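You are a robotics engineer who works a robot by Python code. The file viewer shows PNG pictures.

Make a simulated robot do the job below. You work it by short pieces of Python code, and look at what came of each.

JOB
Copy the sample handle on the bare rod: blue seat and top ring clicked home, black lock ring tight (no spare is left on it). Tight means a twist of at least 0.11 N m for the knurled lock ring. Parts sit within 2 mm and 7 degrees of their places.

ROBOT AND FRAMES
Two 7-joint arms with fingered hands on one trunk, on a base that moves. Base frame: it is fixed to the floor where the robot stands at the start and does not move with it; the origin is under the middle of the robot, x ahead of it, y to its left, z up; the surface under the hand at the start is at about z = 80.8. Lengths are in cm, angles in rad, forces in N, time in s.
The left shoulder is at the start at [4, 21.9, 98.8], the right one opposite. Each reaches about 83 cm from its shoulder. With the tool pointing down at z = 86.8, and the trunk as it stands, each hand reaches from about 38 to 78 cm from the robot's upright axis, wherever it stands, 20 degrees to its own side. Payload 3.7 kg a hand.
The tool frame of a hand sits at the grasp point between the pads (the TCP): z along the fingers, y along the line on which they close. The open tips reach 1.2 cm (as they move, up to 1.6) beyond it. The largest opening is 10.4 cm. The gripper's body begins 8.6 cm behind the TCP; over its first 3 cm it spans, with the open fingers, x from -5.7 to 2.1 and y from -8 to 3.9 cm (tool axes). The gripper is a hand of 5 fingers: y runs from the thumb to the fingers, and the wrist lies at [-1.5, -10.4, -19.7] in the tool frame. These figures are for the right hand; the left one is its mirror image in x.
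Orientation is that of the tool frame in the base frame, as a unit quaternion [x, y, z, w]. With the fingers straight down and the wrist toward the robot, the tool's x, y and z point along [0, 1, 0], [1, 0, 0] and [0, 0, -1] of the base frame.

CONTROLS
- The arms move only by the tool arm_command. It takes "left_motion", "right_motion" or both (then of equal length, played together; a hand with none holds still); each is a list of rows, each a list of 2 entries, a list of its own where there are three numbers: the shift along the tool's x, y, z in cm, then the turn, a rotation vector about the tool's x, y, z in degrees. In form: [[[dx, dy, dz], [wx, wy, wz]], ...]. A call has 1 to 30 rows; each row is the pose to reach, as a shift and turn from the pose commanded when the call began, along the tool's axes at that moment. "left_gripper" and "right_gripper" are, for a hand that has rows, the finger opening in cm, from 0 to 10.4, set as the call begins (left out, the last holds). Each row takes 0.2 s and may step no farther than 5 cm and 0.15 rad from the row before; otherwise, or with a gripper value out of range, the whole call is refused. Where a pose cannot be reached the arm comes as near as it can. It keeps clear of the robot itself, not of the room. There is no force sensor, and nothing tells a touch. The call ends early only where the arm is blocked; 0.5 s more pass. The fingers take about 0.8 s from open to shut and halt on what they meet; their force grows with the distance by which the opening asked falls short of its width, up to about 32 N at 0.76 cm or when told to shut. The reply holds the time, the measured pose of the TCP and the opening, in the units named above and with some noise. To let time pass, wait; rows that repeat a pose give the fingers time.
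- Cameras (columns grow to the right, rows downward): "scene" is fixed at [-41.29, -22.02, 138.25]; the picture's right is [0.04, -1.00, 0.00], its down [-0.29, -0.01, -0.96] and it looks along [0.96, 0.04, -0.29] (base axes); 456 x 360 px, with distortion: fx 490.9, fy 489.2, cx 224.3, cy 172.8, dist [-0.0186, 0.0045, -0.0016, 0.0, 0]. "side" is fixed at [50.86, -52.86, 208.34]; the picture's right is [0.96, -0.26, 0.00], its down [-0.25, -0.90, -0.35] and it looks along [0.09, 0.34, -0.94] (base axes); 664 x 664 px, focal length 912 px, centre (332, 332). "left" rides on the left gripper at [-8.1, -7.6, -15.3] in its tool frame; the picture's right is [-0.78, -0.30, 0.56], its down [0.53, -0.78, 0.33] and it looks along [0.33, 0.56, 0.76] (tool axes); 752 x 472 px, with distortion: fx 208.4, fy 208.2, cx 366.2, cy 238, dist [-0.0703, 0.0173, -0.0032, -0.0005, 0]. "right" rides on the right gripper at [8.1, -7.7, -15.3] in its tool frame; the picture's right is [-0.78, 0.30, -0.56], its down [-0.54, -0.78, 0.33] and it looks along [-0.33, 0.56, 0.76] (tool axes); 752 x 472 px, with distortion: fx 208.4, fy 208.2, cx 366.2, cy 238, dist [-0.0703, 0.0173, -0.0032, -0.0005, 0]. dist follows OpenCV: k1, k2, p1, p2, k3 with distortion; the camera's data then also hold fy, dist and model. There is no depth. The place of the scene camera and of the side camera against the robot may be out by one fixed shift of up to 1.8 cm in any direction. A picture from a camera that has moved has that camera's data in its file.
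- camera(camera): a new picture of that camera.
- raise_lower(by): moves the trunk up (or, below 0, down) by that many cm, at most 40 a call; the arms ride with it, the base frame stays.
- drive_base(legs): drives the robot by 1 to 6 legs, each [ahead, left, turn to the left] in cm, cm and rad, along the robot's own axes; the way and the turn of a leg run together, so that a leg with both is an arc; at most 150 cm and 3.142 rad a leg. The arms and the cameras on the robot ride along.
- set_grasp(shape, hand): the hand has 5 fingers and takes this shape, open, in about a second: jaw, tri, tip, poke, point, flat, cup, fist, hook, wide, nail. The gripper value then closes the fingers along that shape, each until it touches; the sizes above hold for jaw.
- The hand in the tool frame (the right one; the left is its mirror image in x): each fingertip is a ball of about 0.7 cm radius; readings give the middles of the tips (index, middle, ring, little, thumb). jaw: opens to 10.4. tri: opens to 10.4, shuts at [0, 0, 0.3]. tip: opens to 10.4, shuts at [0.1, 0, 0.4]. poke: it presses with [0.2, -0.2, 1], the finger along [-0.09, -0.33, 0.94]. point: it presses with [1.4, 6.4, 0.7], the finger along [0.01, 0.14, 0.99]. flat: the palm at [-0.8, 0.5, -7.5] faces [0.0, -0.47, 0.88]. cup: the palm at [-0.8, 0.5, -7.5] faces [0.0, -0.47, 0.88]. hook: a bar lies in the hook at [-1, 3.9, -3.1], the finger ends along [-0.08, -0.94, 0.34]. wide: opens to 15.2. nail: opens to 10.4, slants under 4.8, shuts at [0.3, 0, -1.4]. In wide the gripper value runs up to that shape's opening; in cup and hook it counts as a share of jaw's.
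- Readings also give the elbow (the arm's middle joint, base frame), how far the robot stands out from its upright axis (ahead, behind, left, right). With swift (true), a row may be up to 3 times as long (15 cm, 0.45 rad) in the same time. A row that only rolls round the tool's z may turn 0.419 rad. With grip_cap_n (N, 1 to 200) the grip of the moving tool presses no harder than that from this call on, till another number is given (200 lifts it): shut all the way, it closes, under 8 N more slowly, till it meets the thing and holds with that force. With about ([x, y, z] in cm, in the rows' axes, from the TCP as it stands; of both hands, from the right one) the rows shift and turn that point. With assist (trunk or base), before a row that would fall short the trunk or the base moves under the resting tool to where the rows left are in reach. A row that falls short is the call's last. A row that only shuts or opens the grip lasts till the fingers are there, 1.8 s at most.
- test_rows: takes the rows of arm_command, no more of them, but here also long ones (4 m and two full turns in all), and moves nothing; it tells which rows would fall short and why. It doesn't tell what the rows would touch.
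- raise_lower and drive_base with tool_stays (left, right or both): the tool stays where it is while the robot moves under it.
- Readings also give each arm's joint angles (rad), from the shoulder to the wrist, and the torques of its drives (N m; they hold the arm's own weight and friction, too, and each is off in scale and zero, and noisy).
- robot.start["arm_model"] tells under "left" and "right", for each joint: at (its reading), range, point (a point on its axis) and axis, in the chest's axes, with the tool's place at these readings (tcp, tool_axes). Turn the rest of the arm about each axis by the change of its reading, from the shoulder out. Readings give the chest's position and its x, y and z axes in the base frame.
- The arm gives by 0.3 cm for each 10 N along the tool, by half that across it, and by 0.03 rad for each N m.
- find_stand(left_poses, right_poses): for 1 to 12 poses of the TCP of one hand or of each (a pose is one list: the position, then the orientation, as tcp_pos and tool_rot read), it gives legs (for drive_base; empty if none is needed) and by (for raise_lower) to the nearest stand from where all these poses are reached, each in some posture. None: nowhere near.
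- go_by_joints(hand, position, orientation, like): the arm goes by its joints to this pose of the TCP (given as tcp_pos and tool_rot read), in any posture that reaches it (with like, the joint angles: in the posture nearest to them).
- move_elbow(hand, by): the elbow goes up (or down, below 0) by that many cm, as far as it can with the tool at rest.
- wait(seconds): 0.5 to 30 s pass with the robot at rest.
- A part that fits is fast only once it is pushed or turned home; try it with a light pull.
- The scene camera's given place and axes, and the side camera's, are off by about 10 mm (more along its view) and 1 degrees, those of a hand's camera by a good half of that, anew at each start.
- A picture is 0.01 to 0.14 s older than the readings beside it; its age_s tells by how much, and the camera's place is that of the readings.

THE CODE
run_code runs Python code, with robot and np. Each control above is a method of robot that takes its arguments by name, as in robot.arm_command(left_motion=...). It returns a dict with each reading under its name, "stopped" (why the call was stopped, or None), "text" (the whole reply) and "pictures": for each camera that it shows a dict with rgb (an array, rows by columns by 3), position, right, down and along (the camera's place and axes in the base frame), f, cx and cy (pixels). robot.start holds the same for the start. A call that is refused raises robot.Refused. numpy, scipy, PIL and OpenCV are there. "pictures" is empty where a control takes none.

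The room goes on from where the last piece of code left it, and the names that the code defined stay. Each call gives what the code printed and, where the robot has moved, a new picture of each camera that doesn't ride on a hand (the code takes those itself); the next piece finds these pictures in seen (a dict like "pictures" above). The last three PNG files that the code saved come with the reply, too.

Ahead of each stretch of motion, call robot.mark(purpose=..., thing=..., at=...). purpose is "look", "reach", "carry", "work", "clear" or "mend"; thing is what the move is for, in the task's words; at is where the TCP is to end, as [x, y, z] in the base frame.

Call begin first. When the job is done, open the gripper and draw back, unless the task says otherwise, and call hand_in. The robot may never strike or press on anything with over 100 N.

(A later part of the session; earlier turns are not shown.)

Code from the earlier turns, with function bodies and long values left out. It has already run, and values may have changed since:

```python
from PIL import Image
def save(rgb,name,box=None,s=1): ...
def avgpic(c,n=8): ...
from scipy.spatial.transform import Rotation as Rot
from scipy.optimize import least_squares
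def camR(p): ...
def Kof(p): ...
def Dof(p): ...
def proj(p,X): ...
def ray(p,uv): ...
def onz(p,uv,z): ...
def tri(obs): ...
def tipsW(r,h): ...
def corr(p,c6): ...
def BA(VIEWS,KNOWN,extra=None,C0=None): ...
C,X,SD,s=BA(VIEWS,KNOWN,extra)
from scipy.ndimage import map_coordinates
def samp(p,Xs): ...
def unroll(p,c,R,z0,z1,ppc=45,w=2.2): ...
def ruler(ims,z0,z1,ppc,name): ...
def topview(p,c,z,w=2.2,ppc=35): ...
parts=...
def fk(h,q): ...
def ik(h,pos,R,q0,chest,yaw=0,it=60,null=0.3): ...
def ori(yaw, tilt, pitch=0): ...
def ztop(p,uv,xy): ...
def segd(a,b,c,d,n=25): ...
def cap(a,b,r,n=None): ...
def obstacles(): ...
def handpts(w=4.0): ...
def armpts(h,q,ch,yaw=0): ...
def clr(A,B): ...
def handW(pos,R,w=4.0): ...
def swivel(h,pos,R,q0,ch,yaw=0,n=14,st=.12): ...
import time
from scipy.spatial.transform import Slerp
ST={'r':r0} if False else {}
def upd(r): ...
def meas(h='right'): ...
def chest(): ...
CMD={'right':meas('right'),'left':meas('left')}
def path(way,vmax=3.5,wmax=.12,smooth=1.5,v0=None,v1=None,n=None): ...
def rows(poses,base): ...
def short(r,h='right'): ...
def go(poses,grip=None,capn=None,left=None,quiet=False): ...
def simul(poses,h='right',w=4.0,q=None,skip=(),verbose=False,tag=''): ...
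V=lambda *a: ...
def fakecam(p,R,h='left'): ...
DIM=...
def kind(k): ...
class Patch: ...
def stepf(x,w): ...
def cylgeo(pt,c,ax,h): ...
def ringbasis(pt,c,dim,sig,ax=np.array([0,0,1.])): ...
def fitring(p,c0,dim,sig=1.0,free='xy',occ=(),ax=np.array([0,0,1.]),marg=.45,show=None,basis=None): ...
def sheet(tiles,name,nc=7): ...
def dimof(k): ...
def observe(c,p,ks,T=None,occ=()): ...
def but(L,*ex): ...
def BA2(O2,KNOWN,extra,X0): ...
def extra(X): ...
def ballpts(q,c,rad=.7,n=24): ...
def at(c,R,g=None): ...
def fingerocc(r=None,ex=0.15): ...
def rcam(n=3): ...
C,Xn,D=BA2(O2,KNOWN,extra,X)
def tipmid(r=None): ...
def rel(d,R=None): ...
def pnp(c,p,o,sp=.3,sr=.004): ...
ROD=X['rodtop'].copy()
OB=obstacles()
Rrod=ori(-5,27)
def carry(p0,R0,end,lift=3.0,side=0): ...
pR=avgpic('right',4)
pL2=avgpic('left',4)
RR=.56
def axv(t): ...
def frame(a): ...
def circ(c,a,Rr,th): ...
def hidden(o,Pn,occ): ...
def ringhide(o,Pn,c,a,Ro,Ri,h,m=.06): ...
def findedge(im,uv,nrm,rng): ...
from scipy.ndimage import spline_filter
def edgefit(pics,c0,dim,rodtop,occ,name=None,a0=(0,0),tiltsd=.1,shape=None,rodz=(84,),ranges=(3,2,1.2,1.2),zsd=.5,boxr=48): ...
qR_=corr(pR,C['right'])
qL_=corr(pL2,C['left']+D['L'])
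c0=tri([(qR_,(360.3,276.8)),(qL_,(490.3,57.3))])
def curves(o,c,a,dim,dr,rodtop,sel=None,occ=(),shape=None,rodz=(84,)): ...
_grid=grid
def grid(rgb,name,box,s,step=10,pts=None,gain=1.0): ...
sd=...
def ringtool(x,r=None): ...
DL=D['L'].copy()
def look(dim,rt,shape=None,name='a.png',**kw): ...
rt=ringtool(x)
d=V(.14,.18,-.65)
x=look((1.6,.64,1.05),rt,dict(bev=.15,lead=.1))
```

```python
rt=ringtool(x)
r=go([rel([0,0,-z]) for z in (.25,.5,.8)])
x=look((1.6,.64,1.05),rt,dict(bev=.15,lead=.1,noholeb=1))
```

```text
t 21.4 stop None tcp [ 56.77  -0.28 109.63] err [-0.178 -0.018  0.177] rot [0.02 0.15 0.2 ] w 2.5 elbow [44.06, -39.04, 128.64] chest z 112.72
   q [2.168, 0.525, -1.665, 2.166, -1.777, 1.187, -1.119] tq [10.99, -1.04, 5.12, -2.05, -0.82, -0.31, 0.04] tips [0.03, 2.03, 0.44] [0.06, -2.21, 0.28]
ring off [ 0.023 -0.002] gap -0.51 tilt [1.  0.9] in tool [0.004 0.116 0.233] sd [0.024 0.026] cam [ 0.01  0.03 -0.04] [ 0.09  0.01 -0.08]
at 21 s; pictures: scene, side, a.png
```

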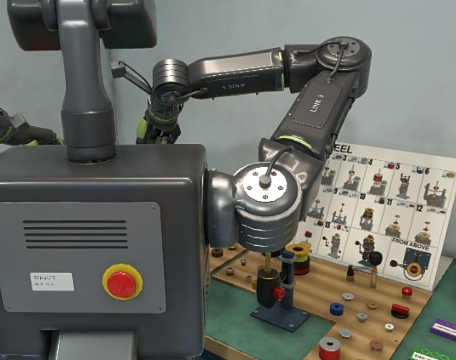

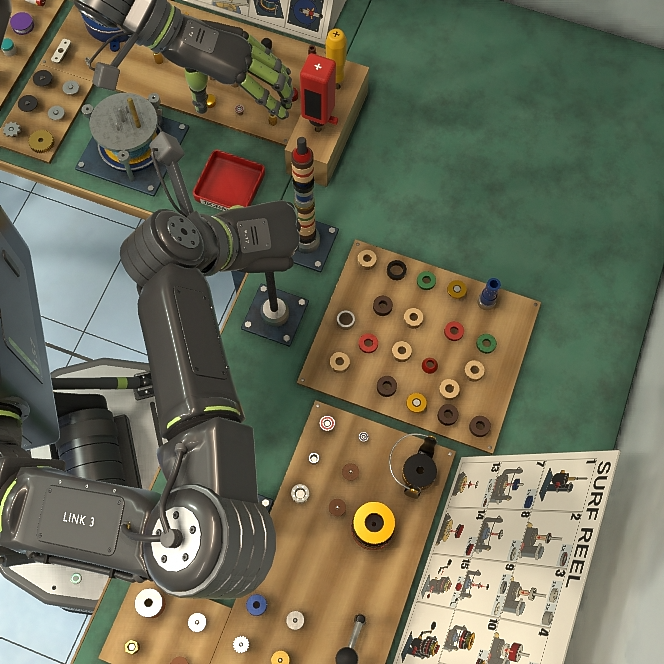

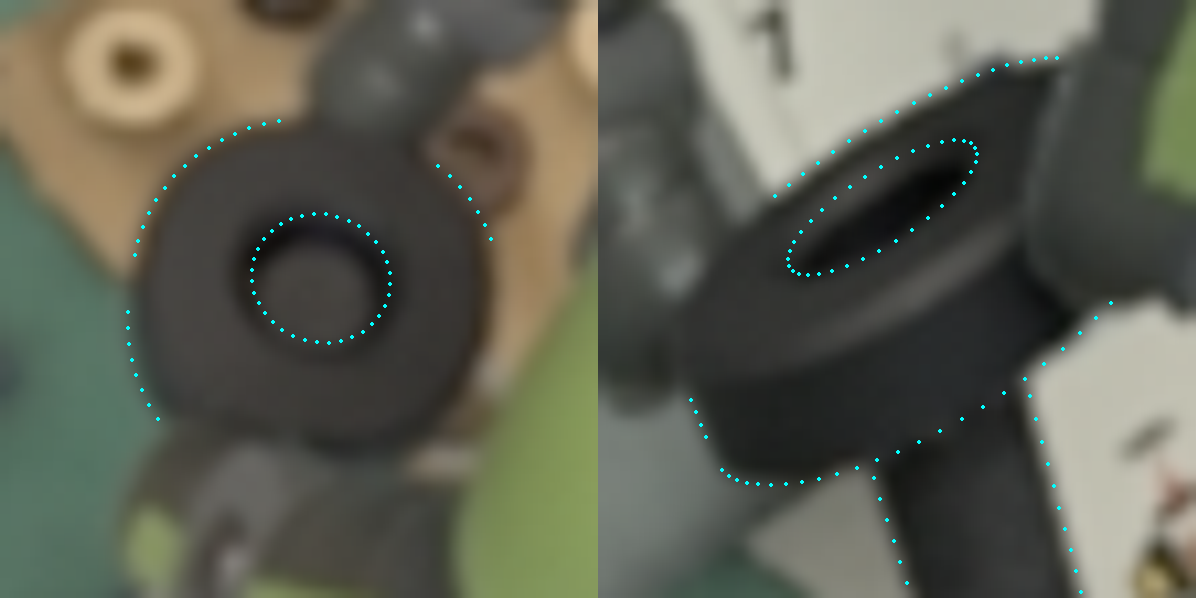

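```python
ztop_now=x[2]
pa=path([CMD['right'],rel([0,0,-12])],vmax=2.5,v0=.5,v1=.8)
simul(pa,w=3)
r=go(pa)
def both(name,c=None,b=70,gain=1.4):
    pr=avgpic('right',3); pl=avgpic('left',3); ST['pics']=(pr,pl); c=tipmid() if c is None else c; tl=[]
    for p,cc in((pr,C['right']),(pl,C['left']+DL)):
        u=proj(corr(p,cc),c)[0].astype(int); tl.append(np.asarray(grid(p['rgb'],name,(u[0]-b,u[1]-b,u[0]+b,u[1]+b),700/(2*b),step=20,gain=gain))[:698,:698])
    Image.fromarray(np.concatenate(tl,1)).save(name)
both('a.png',tipmid()+[0,0,3],b=100)
```

```text
sim: rows 7 arm (9.7, 'rod') hand (0.7, 'rod') margin 0.24 err 0.0 elbow [ 47.883 -37.705 122.529] q [ 1.93  0.48 -1.86  2.27 -2.22  1.15 -0.87]
t 23.3 stop None tcp [56.86 -0.28 97.73] err [-0.088 -0.018  0.277] rot [0.02 0.15 0.2 ] w 2.46 elbow [47.64, -37.59, 122.52] chest z 112.68
   q [1.934, 0.487, -1.852, 2.285, -2.211, 1.155, -0.874] tq [11.43, -1.24, 5.13, -0.13, -0.64, -0.08, -0.02] tips [0.03, 2.03, 0.44] [0.07, -2.06, 0.34]
at 23 s; pictures: scene, side, a.png
```

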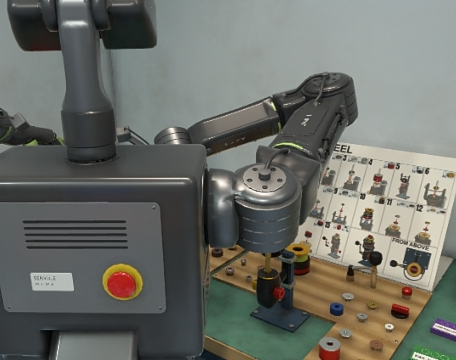

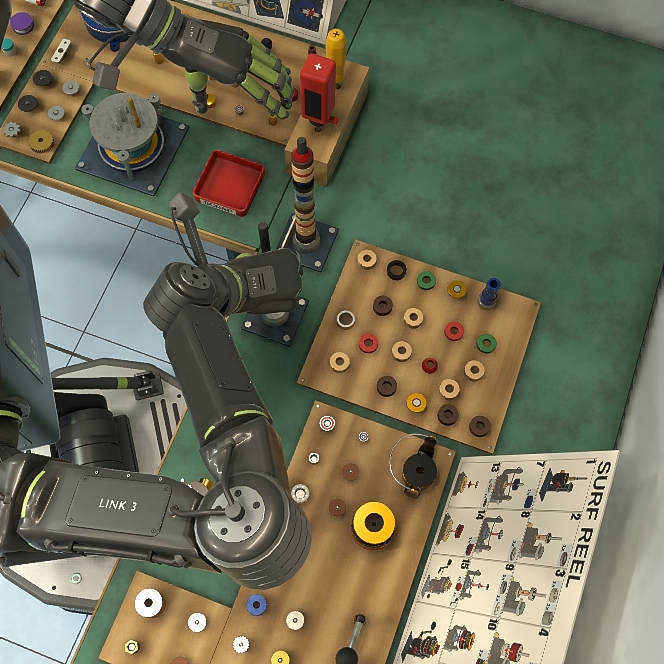

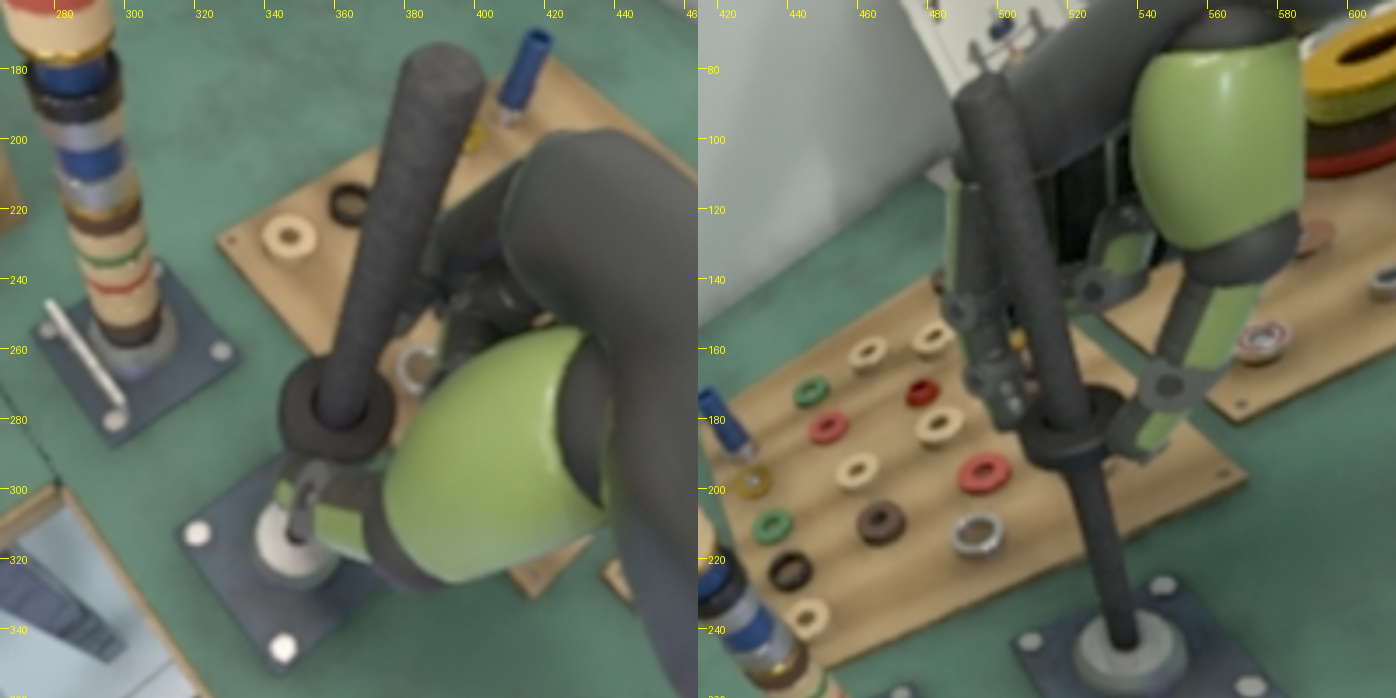

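```python
pa=path([CMD['right'],rel([0,0,-13.6])],vmax=2.8,v0=.8,v1=.3)
qs=simul(pa,w=3)
def leave(p0,R0,tgt,R1,zt=None,out=5.0,h=1.8):
    """from the rod sideways out, then to the pre-grasp pose over tgt (tip middle)."""
    pe,_=at(tgt,R1); mid=Slerp([0,1],Rot.from_matrix([R0,R1])); m=lambda t:mid(t).as_matrix()
    s=-R0[:,0].copy(); s[2]=0; s/=np.linalg.norm(s)
    z0=p0[2]; zc=pe[2]+h
    w1=p0+s*out*.55+[0,0,.5]; w2=p0+s*(out+1)+[3,0,0]; w2[2]=max(zc,z0+.8-max(0,z0-zc)*.12)
    W=[(p0,R0),(w1,R0),(w2,m(.2))]
    if pe[1]>-6: W.append((V(min(67.5,pe[0]-1),-6.2,zc+(w2[2]-zc)*.5),m(.75)))
    W+=[(pe+[0,0,h+max(0,z0-zc)*.08],R1),(pe,R1)]
    return path(W,smooth=.9)
pb=leave(*pa[-1],V(*X['brown1'][:2],83.3),ori(5,27))
simul(pb,q=qs,w=4.2,verbose=True)
r=go(pa)
both('a.png',b=60)
```

```text
sim: rows 7 arm (4.1, 'spindle') hand (0.7, 'rod') margin 0.17 err 0.0 elbow [ 50.288 -36.014 112.691] q [ 1.6   0.42 -2.06  2.18 -2.69  1.15 -0.72]
[56.87  -1.213 84.027] (3.7, 'spindle') (1.5, 'rod') 0.16 0.0 [ 49.902 -36.988 112.93 ]
[56.961 -2.91  84.374] (3.1, 'spindle') (2.2, 'rod') 0.16 0.0 [ 49.101 -38.747 113.427]
[58.365 -4.964 84.989] (3.2, 'spindle') (3.2, 'rod') 0.17 0.0 [ 47.819 -41.03  114.525]
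[60.929 -6.218 85.399] (4.5, 'spindle') (4.1, 'rod') 0.22 0.0 [ 47.038 -42.14  115.568]
[64.135 -6.216 85.403] (6.7, 'spindle') (3.4, 'rod') 0.29 0.0 [ 47.333 -41.543 116.294]
[67.318 -6.075 85.403] (8.9, 'spindle') (3.8, 'rod') 0.38 0.0 [ 47.923 -40.369 117.052]
[70.191 -4.872 85.403] (9.0, 'spindle') (4.5, 'rod') 0.36 0.0 [ 49.008 -38.077 117.65 ]
[72.292 -3.835 85.272] (8.7, 'spindle') (5.6, 'rod') 0.32 0.0 [ 49.819 -35.999 118.041]
[72.913 -3.528 84.333] (8.2, 'spindle') (6.0, 'rod') 0.32 0.0 [ 50.175 -35.347 117.351]
[72.965 -3.503 83.603] (7.9, 'spindle') (6.1, 'rod') 0.32 0.0 [ 50.286 -35.301 116.694]
 sim: rows 10 arm (3.1, 'spindle') hand (1.5, 'rod') margin 0.16 err 0.0 elbow [ 50.286 -35.301 116.694] q [ 1.74  0.39 -2.24  1.58 -2.31  0.4  -1.22]
t 25.0 stop None tcp [56.85 -0.42 84.09] err [-0.098 -0.158  0.237] rot [0.02 0.11 0.36] w 2.61 elbow [50.24, -36.14, 113.05] chest z 112.48
   q [1.618, 0.421, -2.063, 2.203, -2.683, 1.145, -0.71] tq [11.78, -0.69, 4.58, 1.58, -0.68, 0.1, -0.03] tips [0.03, 2.03, 0.44] [0.26, -2.1, 0.35]
at 25 s; pictures: scene, side, a.png
```

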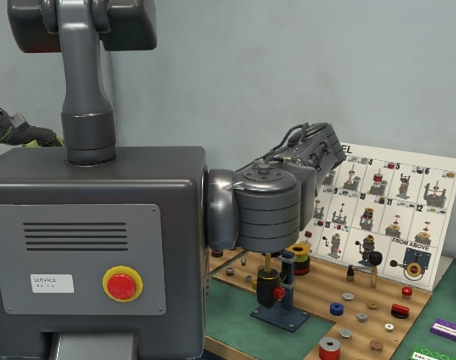

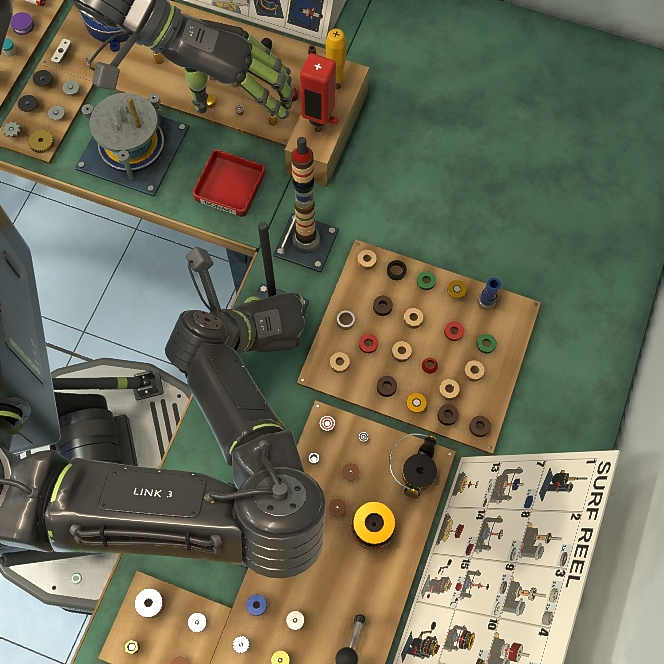

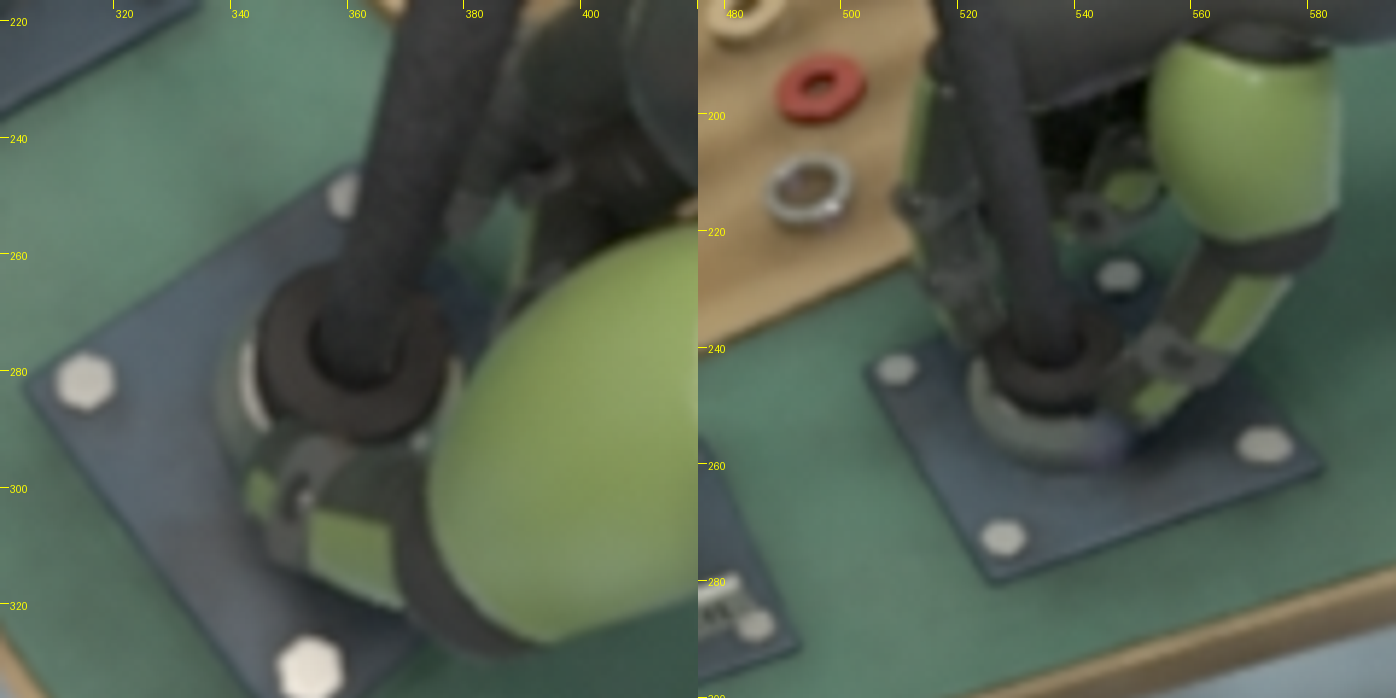

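```python
ARMOB=np.concatenate([OB['spindle'][:12],OB['post'][-2:],OB['rod'][::2],OB['sample'][::3]])
HOB=np.concatenate([OB['rod'],OB['sample'],OB['rotor']])
def fast(poses,q,w=4.0,hand=True):
    ch=chest(); ca=ch_=mg_=99; q6=9; er=0
    for p,R in poses:
        q,e,mg,el=ik('right',p,R,q,ch,it=4,null=0)
        ca=min(ca,clr(armpts('right',q,ch)[::2],ARMOB)); mg_=min(mg_,mg); q6=min(q6,q[5]); er=max(er,e)
        if hand: ch_=min(ch_,clr(handW(p,R,w),HOB))
    return q,dict(arm=round(float(ca),1),hand=round(float(ch_),1),mg=round(float(mg_),2),q6=round(float(q6),2),er=round(float(er),1),ez=round(float(el[2]),1))
q_now=np.array(ST['r']['right_joint angles'])
for k in ('brown1','corkD'):
  for yp,yr in ((5,-5),(-5,-5),(-15,-5),(15,-5),(5,10),(5,-20)):
    q=q_now.copy(); cur=CMD['right']; R1=ori(yp,27)
    pb=leave(*cur,V(*X[k][:2],81.7),R1); q,a=fast(pb,q)
    pc=carry(*pb[-1],at(V(*ROD[:2],110.4),ori(yr,27))); q,b=fast(pc,q,3)
    pd_=path([pc[-1],at(V(*ROD[:2],83.6),ori(-5,27))]); q,c=fast(pd_,q,3,False)
    print(k,yp,yr,a,b,c,sep=' | ')
```

```text
brown1 | 5 | -5 | {'arm': 3.0, 'hand': 1.4, 'mg': 0.16, 'q6': 0.38, 'er': 0.0, 'ez': 115.6} | {'arm': 7.7, 'hand': 1.5, 'mg': 0.24, 'q6': 0.38, 'er': 0.0, 'ez': 138.7} | {'arm': 8.0, 'hand': 99.0, 'mg': 0.15, 'q6': 0.66, 'er': 0.0, 'ez': 121.9}
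brown1 | -5 | -5 | {'arm': 3.0, 'hand': 1.4, 'mg': 0.16, 'q6': 0.62, 'er': 0.0, 'ez': 114.0} | {'arm': 6.8, 'hand': 1.5, 'mg': 0.38, 'q6': 0.62, 'er': 0.0, 'ez': 134.4} | {'arm': 6.4, 'hand': 99.0, 'mg': 0.17, 'q6': 0.91, 'er': 0.0, 'ez': 118.1}
brown1 | -15 | -5 | {'arm': 3.0, 'hand': 1.4, 'mg': 0.16, 'q6': 0.83, 'er': 0.0, 'ez': 112.9} | {'arm': 5.0, 'hand': 1.5, 'mg': 0.38, 'q6': 0.83, 'er': 0.0, 'ez': 131.5} | {'arm': 5.3, 'hand': 99.0, 'mg': 0.18, 'q6': 1.04, 'er': 0.0, 'ez': 115.5}
brown1 | 15 | -5 | {'arm': 3.1, 'hand': 1.4, 'mg': 0.1, 'q6': 0.09, 'er': 0.0, 'ez': 118.3} | {'arm': 8.3, 'hand': 1.5, 'mg': 0.03, 'q6': -0.32, 'er': 25.5, 'ez': 142.9} | {'arm': 8.8, 'hand': 99.0, 'mg': 0.03, 'q6': -0.12, 'er': 15.2, 'ez': 127.4}
brown1 | 5 | 10 | {'arm': 3.0, 'hand': 1.4, 'mg': 0.16, 'q6': 0.38, 'er': 0.0, 'ez': 115.6} | {'arm': 7.7, 'hand': 1.5, 'mg': 0.19, 'q6': 0.36, 'er': 0.0, 'ez': 137.7} | {'arm': 7.6, 'hand': 99.0, 'mg': 0.15, 'q6': 0.38, 'er': 0.0, 'ez': 120.9}
brown1 | 5 | -20 | {'arm': 3.0, 'hand': 1.4, 'mg': 0.16, 'q6': 0.38, 'er': 0.0, 'ez': 115.6} | {'arm': 7.7, 'hand': 1.5, 'mg': 0.27, 'q6': 0.38, 'er': 0.0, 'ez': 139.1} | {'arm': 8.4, 'hand': 99.0, 'mg': 0.14, 'q6': 0.87, 'er': 0.0, 'ez': 122.5}
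corkD | 5 | -5 | {'arm': 3.1, 'hand': 1.4, 'mg': 0.03, 'q6': -0.27, 'er': 22.9, 'ez': 117.1} | {'arm': 8.0, 'hand': 1.5, 'mg': 0.03, 'q6': -0.26, 'er': 21.7, 'ez': 143.0} | {'arm': 8.8, 'hand': 99.0, 'mg': 0.03, 'q6': -0.12, 'er': 14.5, 'ez': 127.5}
corkD | -5 | -5 | {'arm': 3.1, 'hand': 1.4, 'mg': 0.03, 'q6': -0.1, 'er': 22.8, 'ez': 120.1} | {'arm': 9.7, 'hand': 1.5, 'mg': 0.03, 'q6': -0.08, 'er': 21.7, 'ez': 142.0} | {'arm': 9.1, 'hand': 99.0, 'mg': 0.09, 'q6': 0.33, 'er': 0.0, 'ez': 124.3}
corkD | -15 | -5 | {'arm': 3.0, 'hand': 1.4, 'mg': 0.16, 'q6': 0.33, 'er': 0.0, 'ez': 115.1} | {'arm': 7.9, 'hand': 1.5, 'mg': 0.22, 'q6': 0.34, 'er': 0.0, 'ez': 135.9} | {'arm': 7.0, 'hand': 99.0, 'mg': 0.16, 'q6': 0.83, 'er': 0.0, 'ez': 119.5}
corkD | 15 | -5 | {'arm': 3.1, 'hand': 1.4, 'mg': 0.03, 'q6': -0.48, 'er': 18.8, 'ez': 114.5} | {'arm': 6.7, 'hand': 1.5, 'mg': 0.03, 'q6': -0.49, 'er': 19.6, 'ez': 143.0} | {'arm': 8.8, 'hand': 99.0, 'mg': 0.03, 'q6': -0.12, 'er': 14.5, 'ez': 127.5}
corkD | 5 | 10 | {'arm': 3.1, 'hand': 1.4, 'mg': 0.03, 'q6': -0.27, 'er': 22.9, 'ez': 117.1} | {'arm': 8.1, 'hand': 1.5, 'mg': 0.03, 'q6': -0.27, 'er': 20.0, 'ez': 143.3} | {'arm': 8.9, 'hand': 99.0, 'mg': 0.03, 'q6': -0.14, 'er': 7.0, 'ez': 126.8}
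corkD | 5 | -20 | {'arm': 3.1, 'hand': 1.4, 'mg': 0.03, 'q6': -0.27, 'er': 22.9, 'ez': 117.1} | {'arm': 8.0, 'hand': 1.5, 'mg': 0.03, 'q6': -0.37, 'er': 34.8, 'ez': 141.6} | {'arm': 8.8, 'hand': 99.0, 'mg': 0.03, 'q6': -0.24, 'er': 27.4, 'ez': 127.9}
at 25 s; pictures: none, as the robot has not moved
```

```python
ONBOARD=set(parts)-{'black'}
DIM['seat']=(1.3,.6,6.8)
ZB=80.7
def partclr(H,skip=()):
    m=99
    for k in ONBOARD:
        if k in skip: continue
        dr=np.linalg.norm(H[:,:2]-X[k][:2],axis=1)-DIM[kind(k)][0]; dz=H[:,2]-X[k][2]-.1
        d=np.hypot(np.maximum(dr,0),np.maximum(dz,0))-H[:,3]; m=min(m,d.min())
    return m
def leave(p0,R0,tgt,R1,out=4.5,h=1.8,hz=0):
    pe,_=at(tgt,R1); mid=Slerp([0,1],Rot.from_matrix([R0,R1])); m=lambda t:mid(t).as_matrix()
    s=-R0[:,0].copy(); s[2]=0; s/=np.linalg.norm(s)
    z0=p0[2]; zc=pe[2]+h
    w1=p0+s*3.0+[0,0,.4+hz*.05]; w2=p0+s*(out+1)+[3,0,0]; w2[2]=max(zc,z0+.8-max(0,z0-zc)*.1)+hz*.5
    W=[(p0,R0),(w1,R0),(w2,m(.15))]
    if pe[1]>-6: W.append((V(min(67.5,pe[0]-1),-6.2,zc+(w2[2]-zc)*.55+hz*.6),m(.6)))
    elif hz>0: W.append(((w2+pe)/2+[0,0,hz*.6+h/2],m(.6)))
    W+=[(pe+[0,0,h+max(0,z0-zc)*.08+hz*.2],R1),(pe,R1)]
    return path(W,smooth=.9)
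def carry(p0,R0,end,lift=3.0,side=0,ext=0):
    pe,Re=end; mid=Slerp([0,1],Rot.from_matrix([R0,Re])); m=lambda t:mid(t).as_matrix()
    u=p0-pe; u[2]=0; L=np.linalg.norm(u); u/=L
    l1=min(L,max(13.,L*.6)); w1=pe+u*l1; w1[2]=97+max(0,pe[2]-111)*.5; w1[1]-=side
    w2=pe+u*min(8.5,L*.8)+[0,-side*.8,-3.5]; w3=pe+u*4+[0,-side*.4,1.6]
    return path([(p0,R0),(p0+[0,0,lift],R0),(w1,m(.3)),(w2,m(.75)),(w3,m(.95)),(pe+[0,0,1.3],Re),(pe,Re)],smooth=1.1)
HOB2=np.concatenate([OB['sample'],OB['rotor'],OB['poster'][::2]])
def fast(poses,q,w=4.0,hand=True,skip=(),rodskip=0):
    ch=chest(); ca=ch_=cr=cp=mg_=99; q6=9; er=0
    for i,(p,R) in enumerate(poses):
        q,e,mg,el=ik('right',p,R,q,ch,it=3,null=0)
        ca=min(ca,clr(armpts('right',q,ch)[::3],ARMOB)); mg_=min(mg_,mg); q6=min(q6,q[5]); er=max(er,e)
        if hand:
            H=handW(p,R,w); cr=min(cr,clr(H,OB['rod'])) if (i>=rodskip and np.linalg.norm((p-ROD)[:2])>4.2) else cr
            if p[2]<100: ch_=min(ch_,clr(H[::2],HOB2))
            if p[2]<92: cp=min(cp,partclr(H,skip))
    return q,dict(arm=round(float(ca),1),rod=round(float(cr),1),hand=round(float(ch_),1),part=round(float(cp),2),mg=round(float(mg_),2),q6=round(float(q6),2),er=round(float(er),1),ez=round(float(el[2]),1))
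def plen(P): return np.linalg.norm(np.diff([p for p,_ in P],axis=0),axis=1).sum()
def plan(k,zg=81.6,zpre=83.3,tilt=27,yaws=range(-40,21,10),hzs=(0,5),sides=(0,4,8),eztarget=130,zh=110.3,w=4.1,lift=3.0,show=3,cur=None,q0=None):
    cur=cur or CMD['right']; q0=np.array(ST['r']['right_joint angles']) if q0 is None else q0; res=[]
    for yp in yaws:
        R1=ori(yp,tilt)
        for hz in hzs:
            pb=leave(*cur,V(*X[k][:2],zpre),R1,hz=hz); g=at(V(*X[k][:2],zg),R1)
            q1,a=fast(pb+[g],q0,w,skip=(k,),rodskip=1)
            pen=lambda a:40*max(0,3.3-a['arm'])**2/4+20*max(0,2.0-a['rod'])**2+20*max(0,1.8-a['hand'])**2+150*max(0,.55-a['part'])**2+2000*max(0,.15-a['mg'])**2+200*max(0,.5-a['q6'])**2+10*a['er']
            if pen(a)>150 and res: continue
            for side in sides:
                pc=carry(*g,at(V(*ROD[:2],zh),Rrod if tilt==27 else ori(-5,tilt)),side=side,lift=lift); q2,b=fast(pc,q1,3,skip=(k,))
                cost=pen(a)+pen(b)+.6*(b['ez']-eztarget)**2+.5*(plen(pb)+plen(pc))+.04*abs(yp+5)
                res.append((cost,yp,hz,side,a,b,pb,R1))
    res.sort(key=lambda t:t[0])
    for t in res[:show]: print('%s cost %.1f yaw %d hz %d side %d'%((k,)+t[:4]),t[4],t[5])
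    return dict(k=k,yaw=res[0][1],side=res[0][3],pb=res[0][6],R=res[0][7],zg=zg,lift=lift,tilt=tilt)
t0=time.time(); PL=plan('brown1',zg=81.65,show=6); print(time.time()-t0)
```

```text
brown1 cost 34.8 yaw -10 hz 5 side 0 {'arm': 3.2, 'rod': 2.2, 'hand': 8.8, 'part': 0.48, 'mg': 0.17, 'q6': 0.73, 'er': 0.0, 'ez': 113.0} {'arm': 6.3, 'rod': 2.9, 'hand': 8.7, 'part': 1.07, 'mg': 0.38, 'q6': 0.74, 'er': 0.0, 'ez': 132.4}
brown1 cost 35.2 yaw -10 hz 0 side 0 {'arm': 3.0, 'rod': 2.2, 'hand': 8.8, 'part': 0.48, 'mg': 0.16, 'q6': 0.73, 'er': 0.0, 'ez': 113.3} {'arm': 6.4, 'rod': 2.9, 'hand': 8.7, 'part': 1.07, 'mg': 0.38, 'q6': 0.73, 'er': 0.0, 'ez': 132.8}
brown1 cost 37.8 yaw -10 hz 5 side 4 {'arm': 3.2, 'rod': 2.2, 'hand': 8.8, 'part': 0.48, 'mg': 0.17, 'q6': 0.73, 'er': 0.0, 'ez': 113.0} {'arm': 6.3, 'rod': 3.4, 'hand': 8.8, 'part': 1.05, 'mg': 0.38, 'q6': 0.74, 'er': 0.0, 'ez': 133.1}
brown1 cost 38.5 yaw -10 hz 0 side 4 {'arm': 3.0, 'rod': 2.2, 'hand': 8.8, 'part': 0.48, 'mg': 0.16, 'q6': 0.73, 'er': 0.0, 'ez': 113.3} {'arm': 6.4, 'rod': 3.4, 'hand': 8.8, 'part': 1.05, 'mg': 0.38, 'q6': 0.73, 'er': 0.0, 'ez': 133.5}
brown1 cost 42.8 yaw 0 hz 5 side 0 {'arm': 3.2, 'rod': 2.8, 'hand': 10.2, 'part': 0.59, 'mg': 0.17, 'q6': 0.53, 'er': 0.0, 'ez': 113.7} {'arm': 6.9, 'rod': 2.9, 'hand': 10.0, 'part': 1.38, 'mg': 0.38, 'q6': 0.53, 'er': 0.0, 'ez': 134.5}
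brown1 cost 42.8 yaw -10 hz 5 side 8 {'arm': 3.2, 'rod': 2.2, 'hand': 8.8, 'part': 0.48, 'mg': 0.17, 'q6': 0.73, 'er': 0.0, 'ez': 113.0} {'arm': 6.3, 'rod': 4.4, 'hand': 8.8, 'part': 1.04, 'mg': 0.38, 'q6': 0.74, 'er': 0.0, 'ez': 133.9}
3.4603497982025146
at 25 s; pictures: none, as the robot has not moved
```

```python
def bump(P,dy=0,dt=0,a=0.,b=1.):
    s=np.r_[0,np.cumsum(np.linalg.norm(np.diff([p for p,_ in P],axis=0),axis=1))]; s/=s[-1]; f=np.sin(np.pi*np.clip((s-a)/(b-a),0,1))**2
    return [(p,Rot.from_euler('z',dy*k,degrees=True).as_matrix()@R@Rot.from_euler('y',dt*k,degrees=True).as_matrix()) for (p,R),k in zip(P,f)]
for k,yp in (('brown1',-10),('corkD',-25)):
  R1=ori(yp,27); pb=leave(*CMD['right'],V(*X[k][:2],81.7),R1); pc=carry(*pb[-1],at(V(*ROD[:2],110.4),Rrod))
  for nm,A,B in (('none',pb,pc),('out yaw-15',bump(pb,-15,0,.15),pc),('out yaw+15',bump(pb,15,0,.15),pc),('out tilt-12',bump(pb,0,-12,.15),pc),('out tilt+12',bump(pb,0,12,.15),pc),('in yaw-15',pb,bump(pc,-15)),('in yaw+15',pb,bump(pc,15)),('in tilt-12',pb,bump(pc,0,-12)),('in tilt+12',pb,bump(pc,0,12))):
    q,a=fast(A,q_now); q,b=fast(B,q,3); print(k,nm,a['ez'],b['ez'],a['q6'],b['q6'],a['rod'],b['rod'])
# drift as a function of the elbow's height and of the stack's height
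for zs in (84,93,102):
  q=q_now.copy(); o=[]; low=at(V(*ROD[:2],zs),Rrod); q,_=fast(path([CMD['right'],low]),q,hand=False)
  for i in range(6):
    pb=leave(*low,V(*X['corkC'][:2],81.7),ori(-25,27)); pc=carry(*pb[-1],at(V(*ROD[:2],110.4),Rrod)); q,b=fast(pb+pc,q,hand=False); o.append(b['ez']); q,_=fast(path([pc[-1],low]),q,hand=False)
  print(zs,o)
```

```text
brown1 none 113.4 132.9 0.72 0.73 2.2 2.9
brown1 out yaw-15 112.8 132.1 0.74 0.75 0.1 2.9
brown1 out yaw+15 113.8 133.5 0.5 0.72 3.0 2.9
brown1 out tilt-12 112.9 132.2 0.74 0.74 -1.3 2.9
brown1 out tilt+12 114.4 134.3 0.68 0.7 2.9 2.9
brown1 in yaw-15 113.4 130.7 0.72 0.73 2.2 2.9
brown1 in yaw+15 113.4 135.9 0.72 0.55 2.2 3.0
brown1 in tilt-12 113.4 132.8 0.72 0.73 2.2 2.9
brown1 in tilt+12 113.4 133.3 0.72 0.72 2.2 2.9
corkD none 113.5 133.0 0.57 0.58 3.1 2.5
corkD out yaw-15 112.6 131.7 0.6 0.61 2.7 2.5
corkD out yaw+15 114.4 134.4 0.45 0.55 3.1 2.5
corkD out tilt-12 112.8 132.0 0.59 0.6 2.0 2.5
corkD out tilt+12 114.6 134.7 0.53 0.54 3.1 2.5
corkD in yaw-15 113.5 131.4 0.57 0.58 3.1 2.5
corkD in yaw+15 113.5 134.8 0.57 0.58 3.1 2.5
corkD in tilt-12 113.5 132.8 0.57 0.58 3.1 2.5
corkD in tilt+12 113.5 133.2 0.57 0.58 3.1 2.5
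84 [131.0, 133.4, 136.1, 139.3, 142.2, 142.2]
93 [130.2, 131.5, 133.0, 134.6, 136.3, 138.3]
102 [129.7, 130.2, 130.7, 131.3, 131.9, 132.5]
at 25 s; pictures: none, as the robot has not moved
```

```python
ZB=80.8
DIM.update({'black':(1.6,.64,1.05),'brown':(1.45,.63,1.22),'cork':(1.45,.63,1.33),'red':(1.45,.63,.75),'green':(1.45,.63,.75)})
def carry(p0,R0,end,lift=3.0,side=0,dy=0):
    pe,Re=end; mid=Slerp([0,1],Rot.from_matrix([R0,Re])); m=lambda t:mid(t).as_matrix()
    u=p0-pe; u[2]=0; L=np.linalg.norm(u); u/=L
    l1=min(L,max(13.,L*.6)); w1=pe+u*l1; w1[2]=97+max(0,pe[2]-111)*.5; w1[1]-=side
    w2=pe+u*min(8.5,L*.8)+[0,-side*.8,-3.5]; w3=pe+u*4+[0,-side*.4,1.6]
    P=path([(p0,R0),(p0+[0,0,lift],R0),(w1,m(.1)),(w2,m(.45)),(w3,m(.8)),(pe+[0,0,1.3],Re),(pe,Re)],smooth=1.1)
    return bump(P,dy,0,.08,.95) if dy else P
def plan(k,zg=81.7,zpre=83.4,tilt=27,yaws=range(-40,21,10),hzs=(0,5),ins=((0,0),(0,-12),(3,0),(3,-12),(3,-22)),eztarget=130,zh=110.3,w=4.1,lift=3.0,show=2,cur=None,q0=None):
    cur=cur or CMD['right']; q0=np.array(ST['r']['right_joint angles']) if q0 is None else q0; res=[]
    pen=lambda a:40*max(0,3.3-a['arm'])**2/4+20*max(0,2.0-a['rod'])**2+20*max(0,1.8-a['hand'])**2+150*max(0,.55-a['part'])**2+2000*max(0,.15-a['mg'])**2+200*max(0,.5-a['q6'])**2+10*a['er']
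    for yp in yaws:
        R1=ori(yp,tilt)
        for hz in hzs:
            pb=leave(*cur,V(*X[k][:2],zpre),R1,hz=hz); g=at(V(*X[k][:2],zg),R1)
            q1,a=fast(pb+[g],q0,w,skip=(k,),rodskip=1)
            if res and pen(a)+15>min(t[0] for t in res): continue
            for side,dy in ins:
                pc=carry(*g,at(V(*ROD[:2],zh),ori(-5,tilt)),side=side,dy=dy,lift=lift); q2,b=fast(pc,q1,3,skip=(k,))
                cost=pen(a)+pen(b)+.6*(b['ez']-eztarget)**2+.5*(plen(pb)+plen(pc))+.04*abs(yp+5)+.12*abs(dy)
                res.append((cost,yp,hz,side,dy,a,b,pb,R1))
    res.sort(key=lambda t:t[0])
    for t in res[:show]: print('%s cost %.1f yaw %d hz %d side %d dy %d'%((k,)+t[:5]),t[5],t[6])
    t=res[0]; return dict(k=k,yaw=t[1],side=t[3],dy=t[4],pb=t[7],R=t[8],zg=zg,lift=lift,tilt=tilt,a=t[5],b=t[6])
NAME={'brown':'brown ring','cork':'cork ring','red':'red ring','green':'green ring','gold':'gold ring','seat':'blue seat','silver':'silver hood','lock':'black lock ring','cone':'top ring','black':'black butt ring'}
def reach(PL,prev,w=4.1):
    k=PL['k']; assert PL['a']['er']<.2 and PL['a']['arm']>2 and PL['a']['rod']>1.2
    robot.mark(purpose='reach',thing=NAME[kind(k)],at=np.round(at(V(*X[k][:2],PL['zg']),PL['R'])[0],1).tolist())
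    return go([CMD['right']]+PL['pb'],grip=w)
def locate(k,ztop=None,name='a.png'):
    dim=DIM[kind(k)]; q=rcam(); T=[]; c0=V(*X[k][:2],ztop or ZB+dim[2]); cc,d,sg,rms=fitring(q,c0,dim,.7,'xy',occ=fingerocc(),show=T)
    print('ring',cc,'vs map',cc[:2]-X[k][:2],'vs tips',cc[:2]-tipmid()[:2],'rms %.1f'%rms)
    if name: Image.fromarray(T[0]).save(name)
    return cc
PL=plan('brown1')
r=reach(PL,'black')
cc=locate('brown1')
both('b.png',b=50)
pl_=avgpic('left',3); grid(pl_['rgb'],'c.png',(430,200,590,290),7,gain=1.4)
```

```text
brown1 cost 32.1 yaw -10 hz 0 side 0 dy -12 {'arm': 3.0, 'rod': 2.2, 'hand': 8.8, 'part': 0.5, 'mg': 0.16, 'q6': 0.73, 'er': 0.0, 'ez': 113.3} {'arm': 5.5, 'rod': 2.9, 'hand': 8.7, 'part': 1.09, 'mg': 0.38, 'q6': 0.73, 'er': 0.0, 'ez': 131.0}
brown1 cost 32.6 yaw -10 hz 5 side 0 dy -12 {'arm': 3.2, 'rod': 2.2, 'hand': 8.8, 'part': 0.5, 'mg': 0.17, 'q6': 0.73, 'er': 0.0, 'ez': 113.1} {'arm': 5.5, 'rod': 2.9, 'hand': 8.7, 'part': 1.09, 'mg': 0.38, 'q6': 0.74, 'er': 0.0, 'ez': 130.6}
t 28.2 stop None tcp [72.88 -3.63 83.79] err [-0.044 -0.103  0.087] rot [0.03 0.26 0.22] w 3.93 elbow [50.39, -35.74, 114.7] chest z 112.63
   q [1.67, 0.407, -2.096, 1.681, -2.44, 0.74, -0.979] tq [15.4, -1.25, 6.1, 0.05, -0.63, -0.11, 0.04] tips [-0.02, 2.74, 0.42] [0.07, -2.83, 0.27]
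ring [72.749 -3.332 82.02 ] vs map [-0.103  0.025] vs tips [-0.116  0.113] rms 4.8
at 28 s; pictures: scene, side, a.png, b.png, c.png
```

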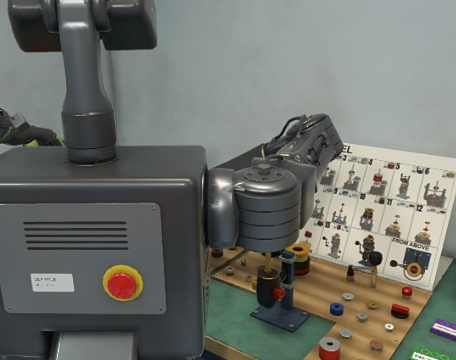

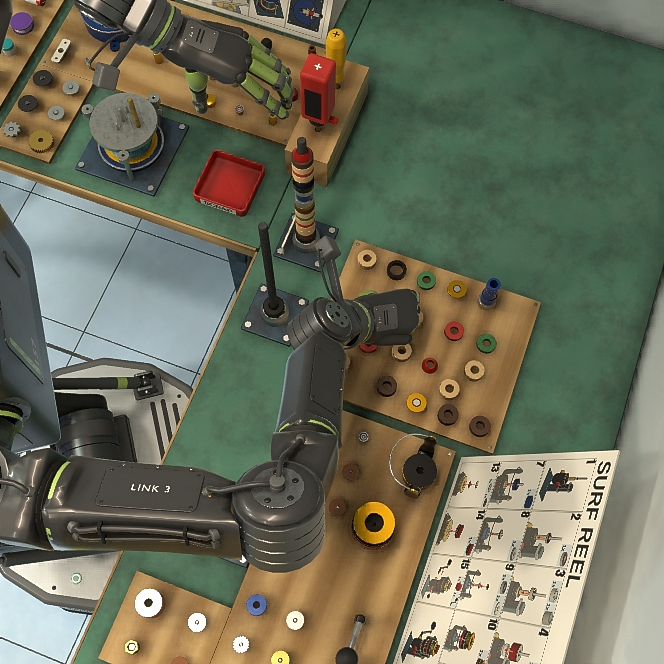

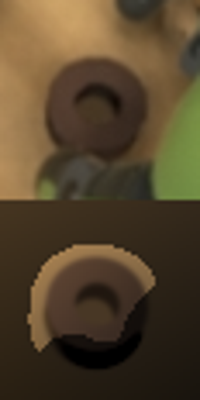

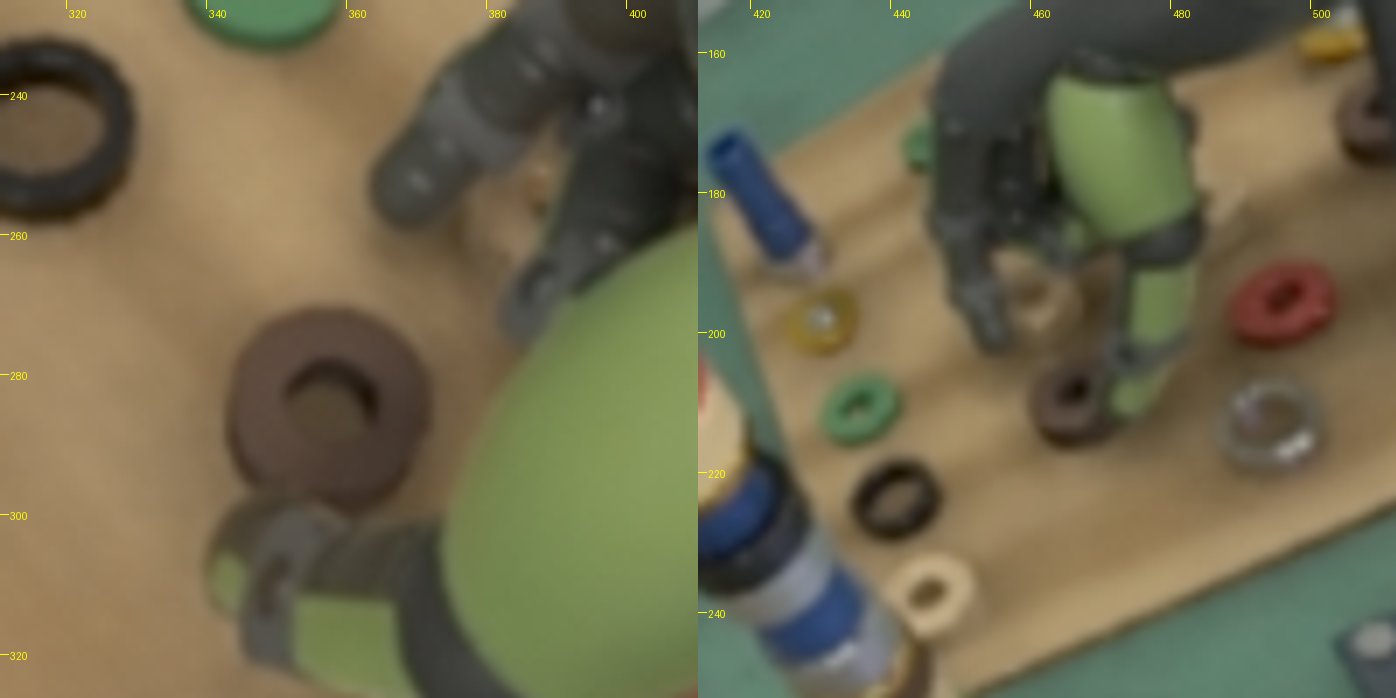

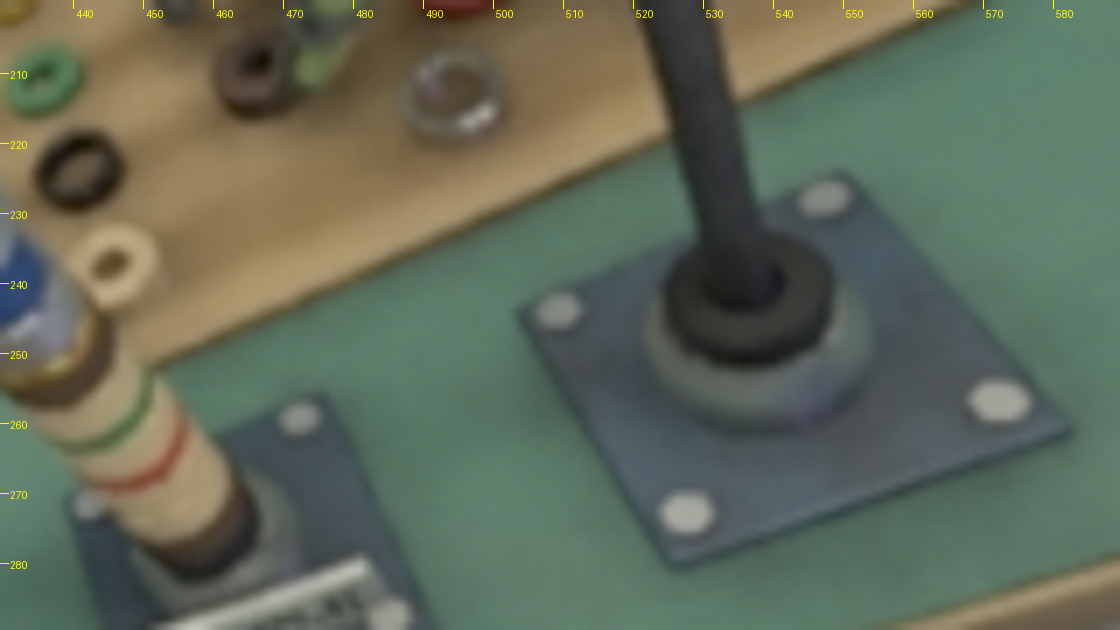

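```python
G=V(.02,-.03,.34)
def gpt(): 
    p,R=meas(); return p+R@G
def grasp(cc,zg,capn=8,close=0):
    d=V(cc[0],cc[1],zg)-gpt()
    go([rel(d*[1,1,.45]),rel(d*[1,1,.85]),rel(d)],quiet=True); z1=gpt()[2]
    r=go([CMD['right']],grip=close,capn=capn,quiet=True); t=np.array(r['right_fingertips'])
    print('grasp z %.2f -> %.2f'%(z1,gpt()[2]),'w',r['right_gripper_width'],'tip gap %.2f'%np.linalg.norm(t[0]-t[4]),t[0],t[4])
    return r
def held(k,ztop=None):
    dim=DIM[kind(k)]; p,R=meas(); c0=gpt(); c0[2]=ztop or ZB+dim[2]
    cc=fitring(rcam(),c0,dim,.7,'xy',occ=fingerocc())[0]; rt=R.T@(cc-p); print('held in tool',rt); return rt
def hover(PL,rt,gap=.55,Rr=None):
    k=PL['k']; h=DIM[kind(k)][2]; Rr=ori(-5,PL['tilt']) if Rr is None else Rr
    err=V(-.12,-.08,.12)   # usual offset of the reading from the aim, over the rod
    end=(V(ROD[0],ROD[1],ROD[2]+gap+h)-Rr@rt-err,Rr)
    pc=carry(*CMD['right'],end,side=PL['side'],dy=PL['dy'],lift=PL['lift'])
    q,b=fast(pc,np.array(ST['r']['right_joint angles']),3,skip=(k,)); print(b); assert b['er']<.2 and b['arm']>2 and b['rod']>1.2
    robot.mark(purpose='carry',thing=NAME[kind(k)],at=np.round(V(ROD[0],ROD[1],LEVEL+h)-Rr@rt,1).tolist())
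    ONBOARD.discard(k)
    return go(pc)
LEVEL=83.85
grasp(cc,81.72)
rt=held('brown1')
hover(PL,rt)
x=look(DIM['brown'],rt,dict(lead=.1))
```

```text
grasp z 81.78 -> 81.82 w 2.12 tip gap 4.01 [-0.01  1.95  0.54] [ 0.01 -2.06  0.44]
held in tool [0.065 0.157 0.133]
{'arm': 5.4, 'rod': 2.8, 'hand': 8.6, 'part': 1.22, 'mg': 0.37, 'q6': 0.75, 'er': 0.0, 'ez': 130.8}
t 33.0 stop None tcp [ 56.56  -0.21 110.75] err [-0.265 -0.007  0.123] rot [0.27 0.08 0.1 ] w 1.96 elbow [42.52, -38.85, 130.96] chest z 112.77
   q [2.269, 0.517, -1.728, 2.152, -1.712, 1.126, -1.119] tq [10.48, -0.67, 4.86, -2.8, -0.68, -0.32, -0.06] tips [-0.03, 1.78, 0.42] [-0.03, -1.98, 0.29]
ring off [-0.226 -0.031] gap 0.55 tilt [0.7 0.1] in tool [-0.035  0.086  0.083] sd [0.016 0.015] cam [-0.01  0.1  -0.04] [ 0.05  0.06 -0.14]
at 33 s; pictures: scene, side, a.png
```

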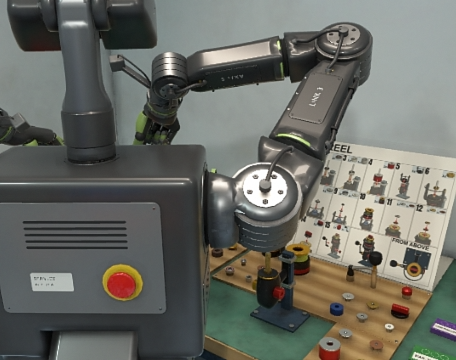

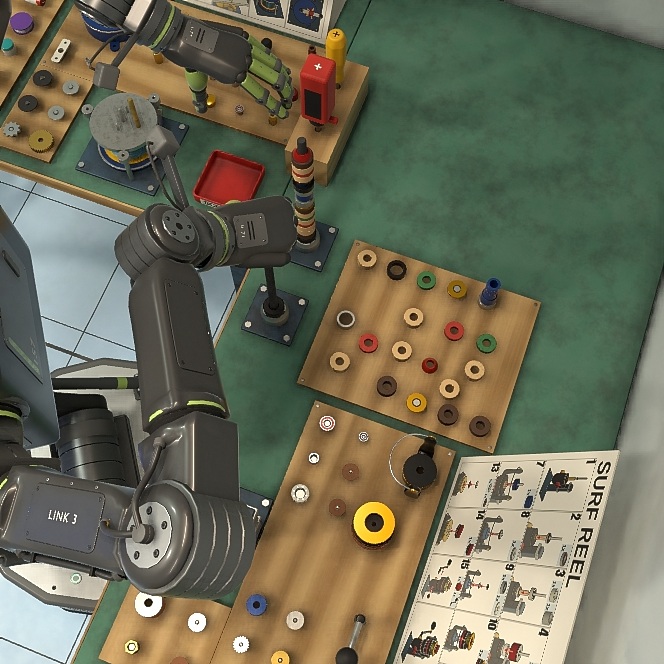

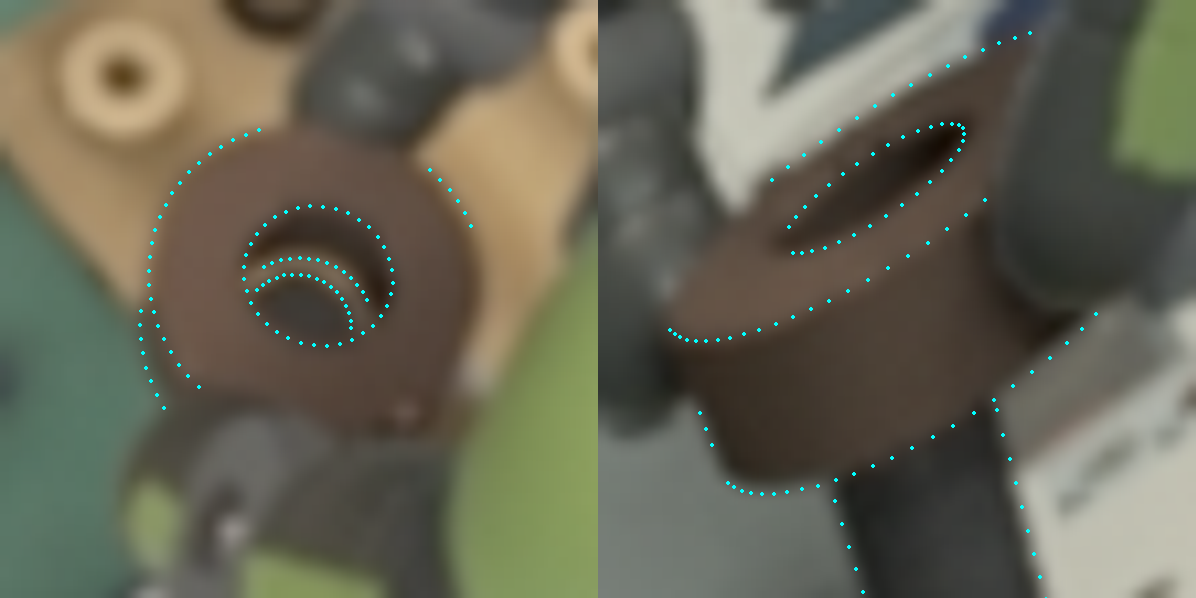

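```python
def thread(x,k,depth=.5,shape=None):
    dim=DIM[kind(k)]; rt=ringtool(x); gap=x[2]-dim[2]-ROD[2]; d=ROD[:2]-x[:2]
    zs=[min(.12,gap*.25),gap*.55,gap+.02,gap+depth*.5,gap+depth]
    if np.linalg.norm(d)<.08: zs=zs[1:]
    go([rel([d[0],d[1],-z]) for z in zs],quiet=True)
    x2=look(dim,rt,dict(shape or {},noholeb=1),name='b.png')
    ok=x2[2]-dim[2]-ROD[2]<-depth*.6 and np.linalg.norm(x2[:2]-ROD[:2])<.15 and np.abs(x2[3:5]).max()<.17
    print('threaded',ok); return x2,ok
def slide(x,k,above=.12,Rend=None):
    global LEVEL
    h=DIM[kind(k)][2]; dz=x[2]-h-LEVEL-above
    pa=path([CMD['right'],rel([0,0,-dz])],vmax=3.0,v0=.5,v1=.3)
    q,b=fast(pa,np.array(ST['r']['right_joint angles']),3,hand=False); print('slide %.2f'%dz,b); assert b['er']<.2 and b['arm']>2
    r=go(pa); LEVEL+=h; both('c.png',b=50); return r
x,ok=thread(x,'brown1')
if ok: slide(x,'brown1')
```

```text
ring off [ 0.077 -0.043] gap -0.47 tilt [ 1.6 -0.1] in tool [-0.03   0.005  0.165] sd [0.018 0.019] cam [ 0.06 -0.01  0.  ] [ 0.06  0.05 -0.13]
threaded True
slide 24.45 {'arm': 5.6, 'rod': 99.0, 'hand': 99.0, 'part': 99.0, 'mg': 0.21, 'q6': 1.08, 'er': 0.0, 'ez': 115.5}
t 37.2 stop None tcp [56.96 -0.35 85.23] err [-0.091 -0.178  0.104] rot [0.19 0.16 0.12] w 2.37 elbow [50.12, -35.56, 115.62] chest z 112.78
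   q [1.696, 0.396, -2.103, 2.213, -2.651, 1.122, -0.656] tq [12.32, -0.98, 5.28, 1.23, -0.79, 0.12, 0.0] tips [0.04, 1.67, 0.39] [0.11, -1.99, 0.32]
at 37 s; pictures: scene, side, b.png, c.png
```

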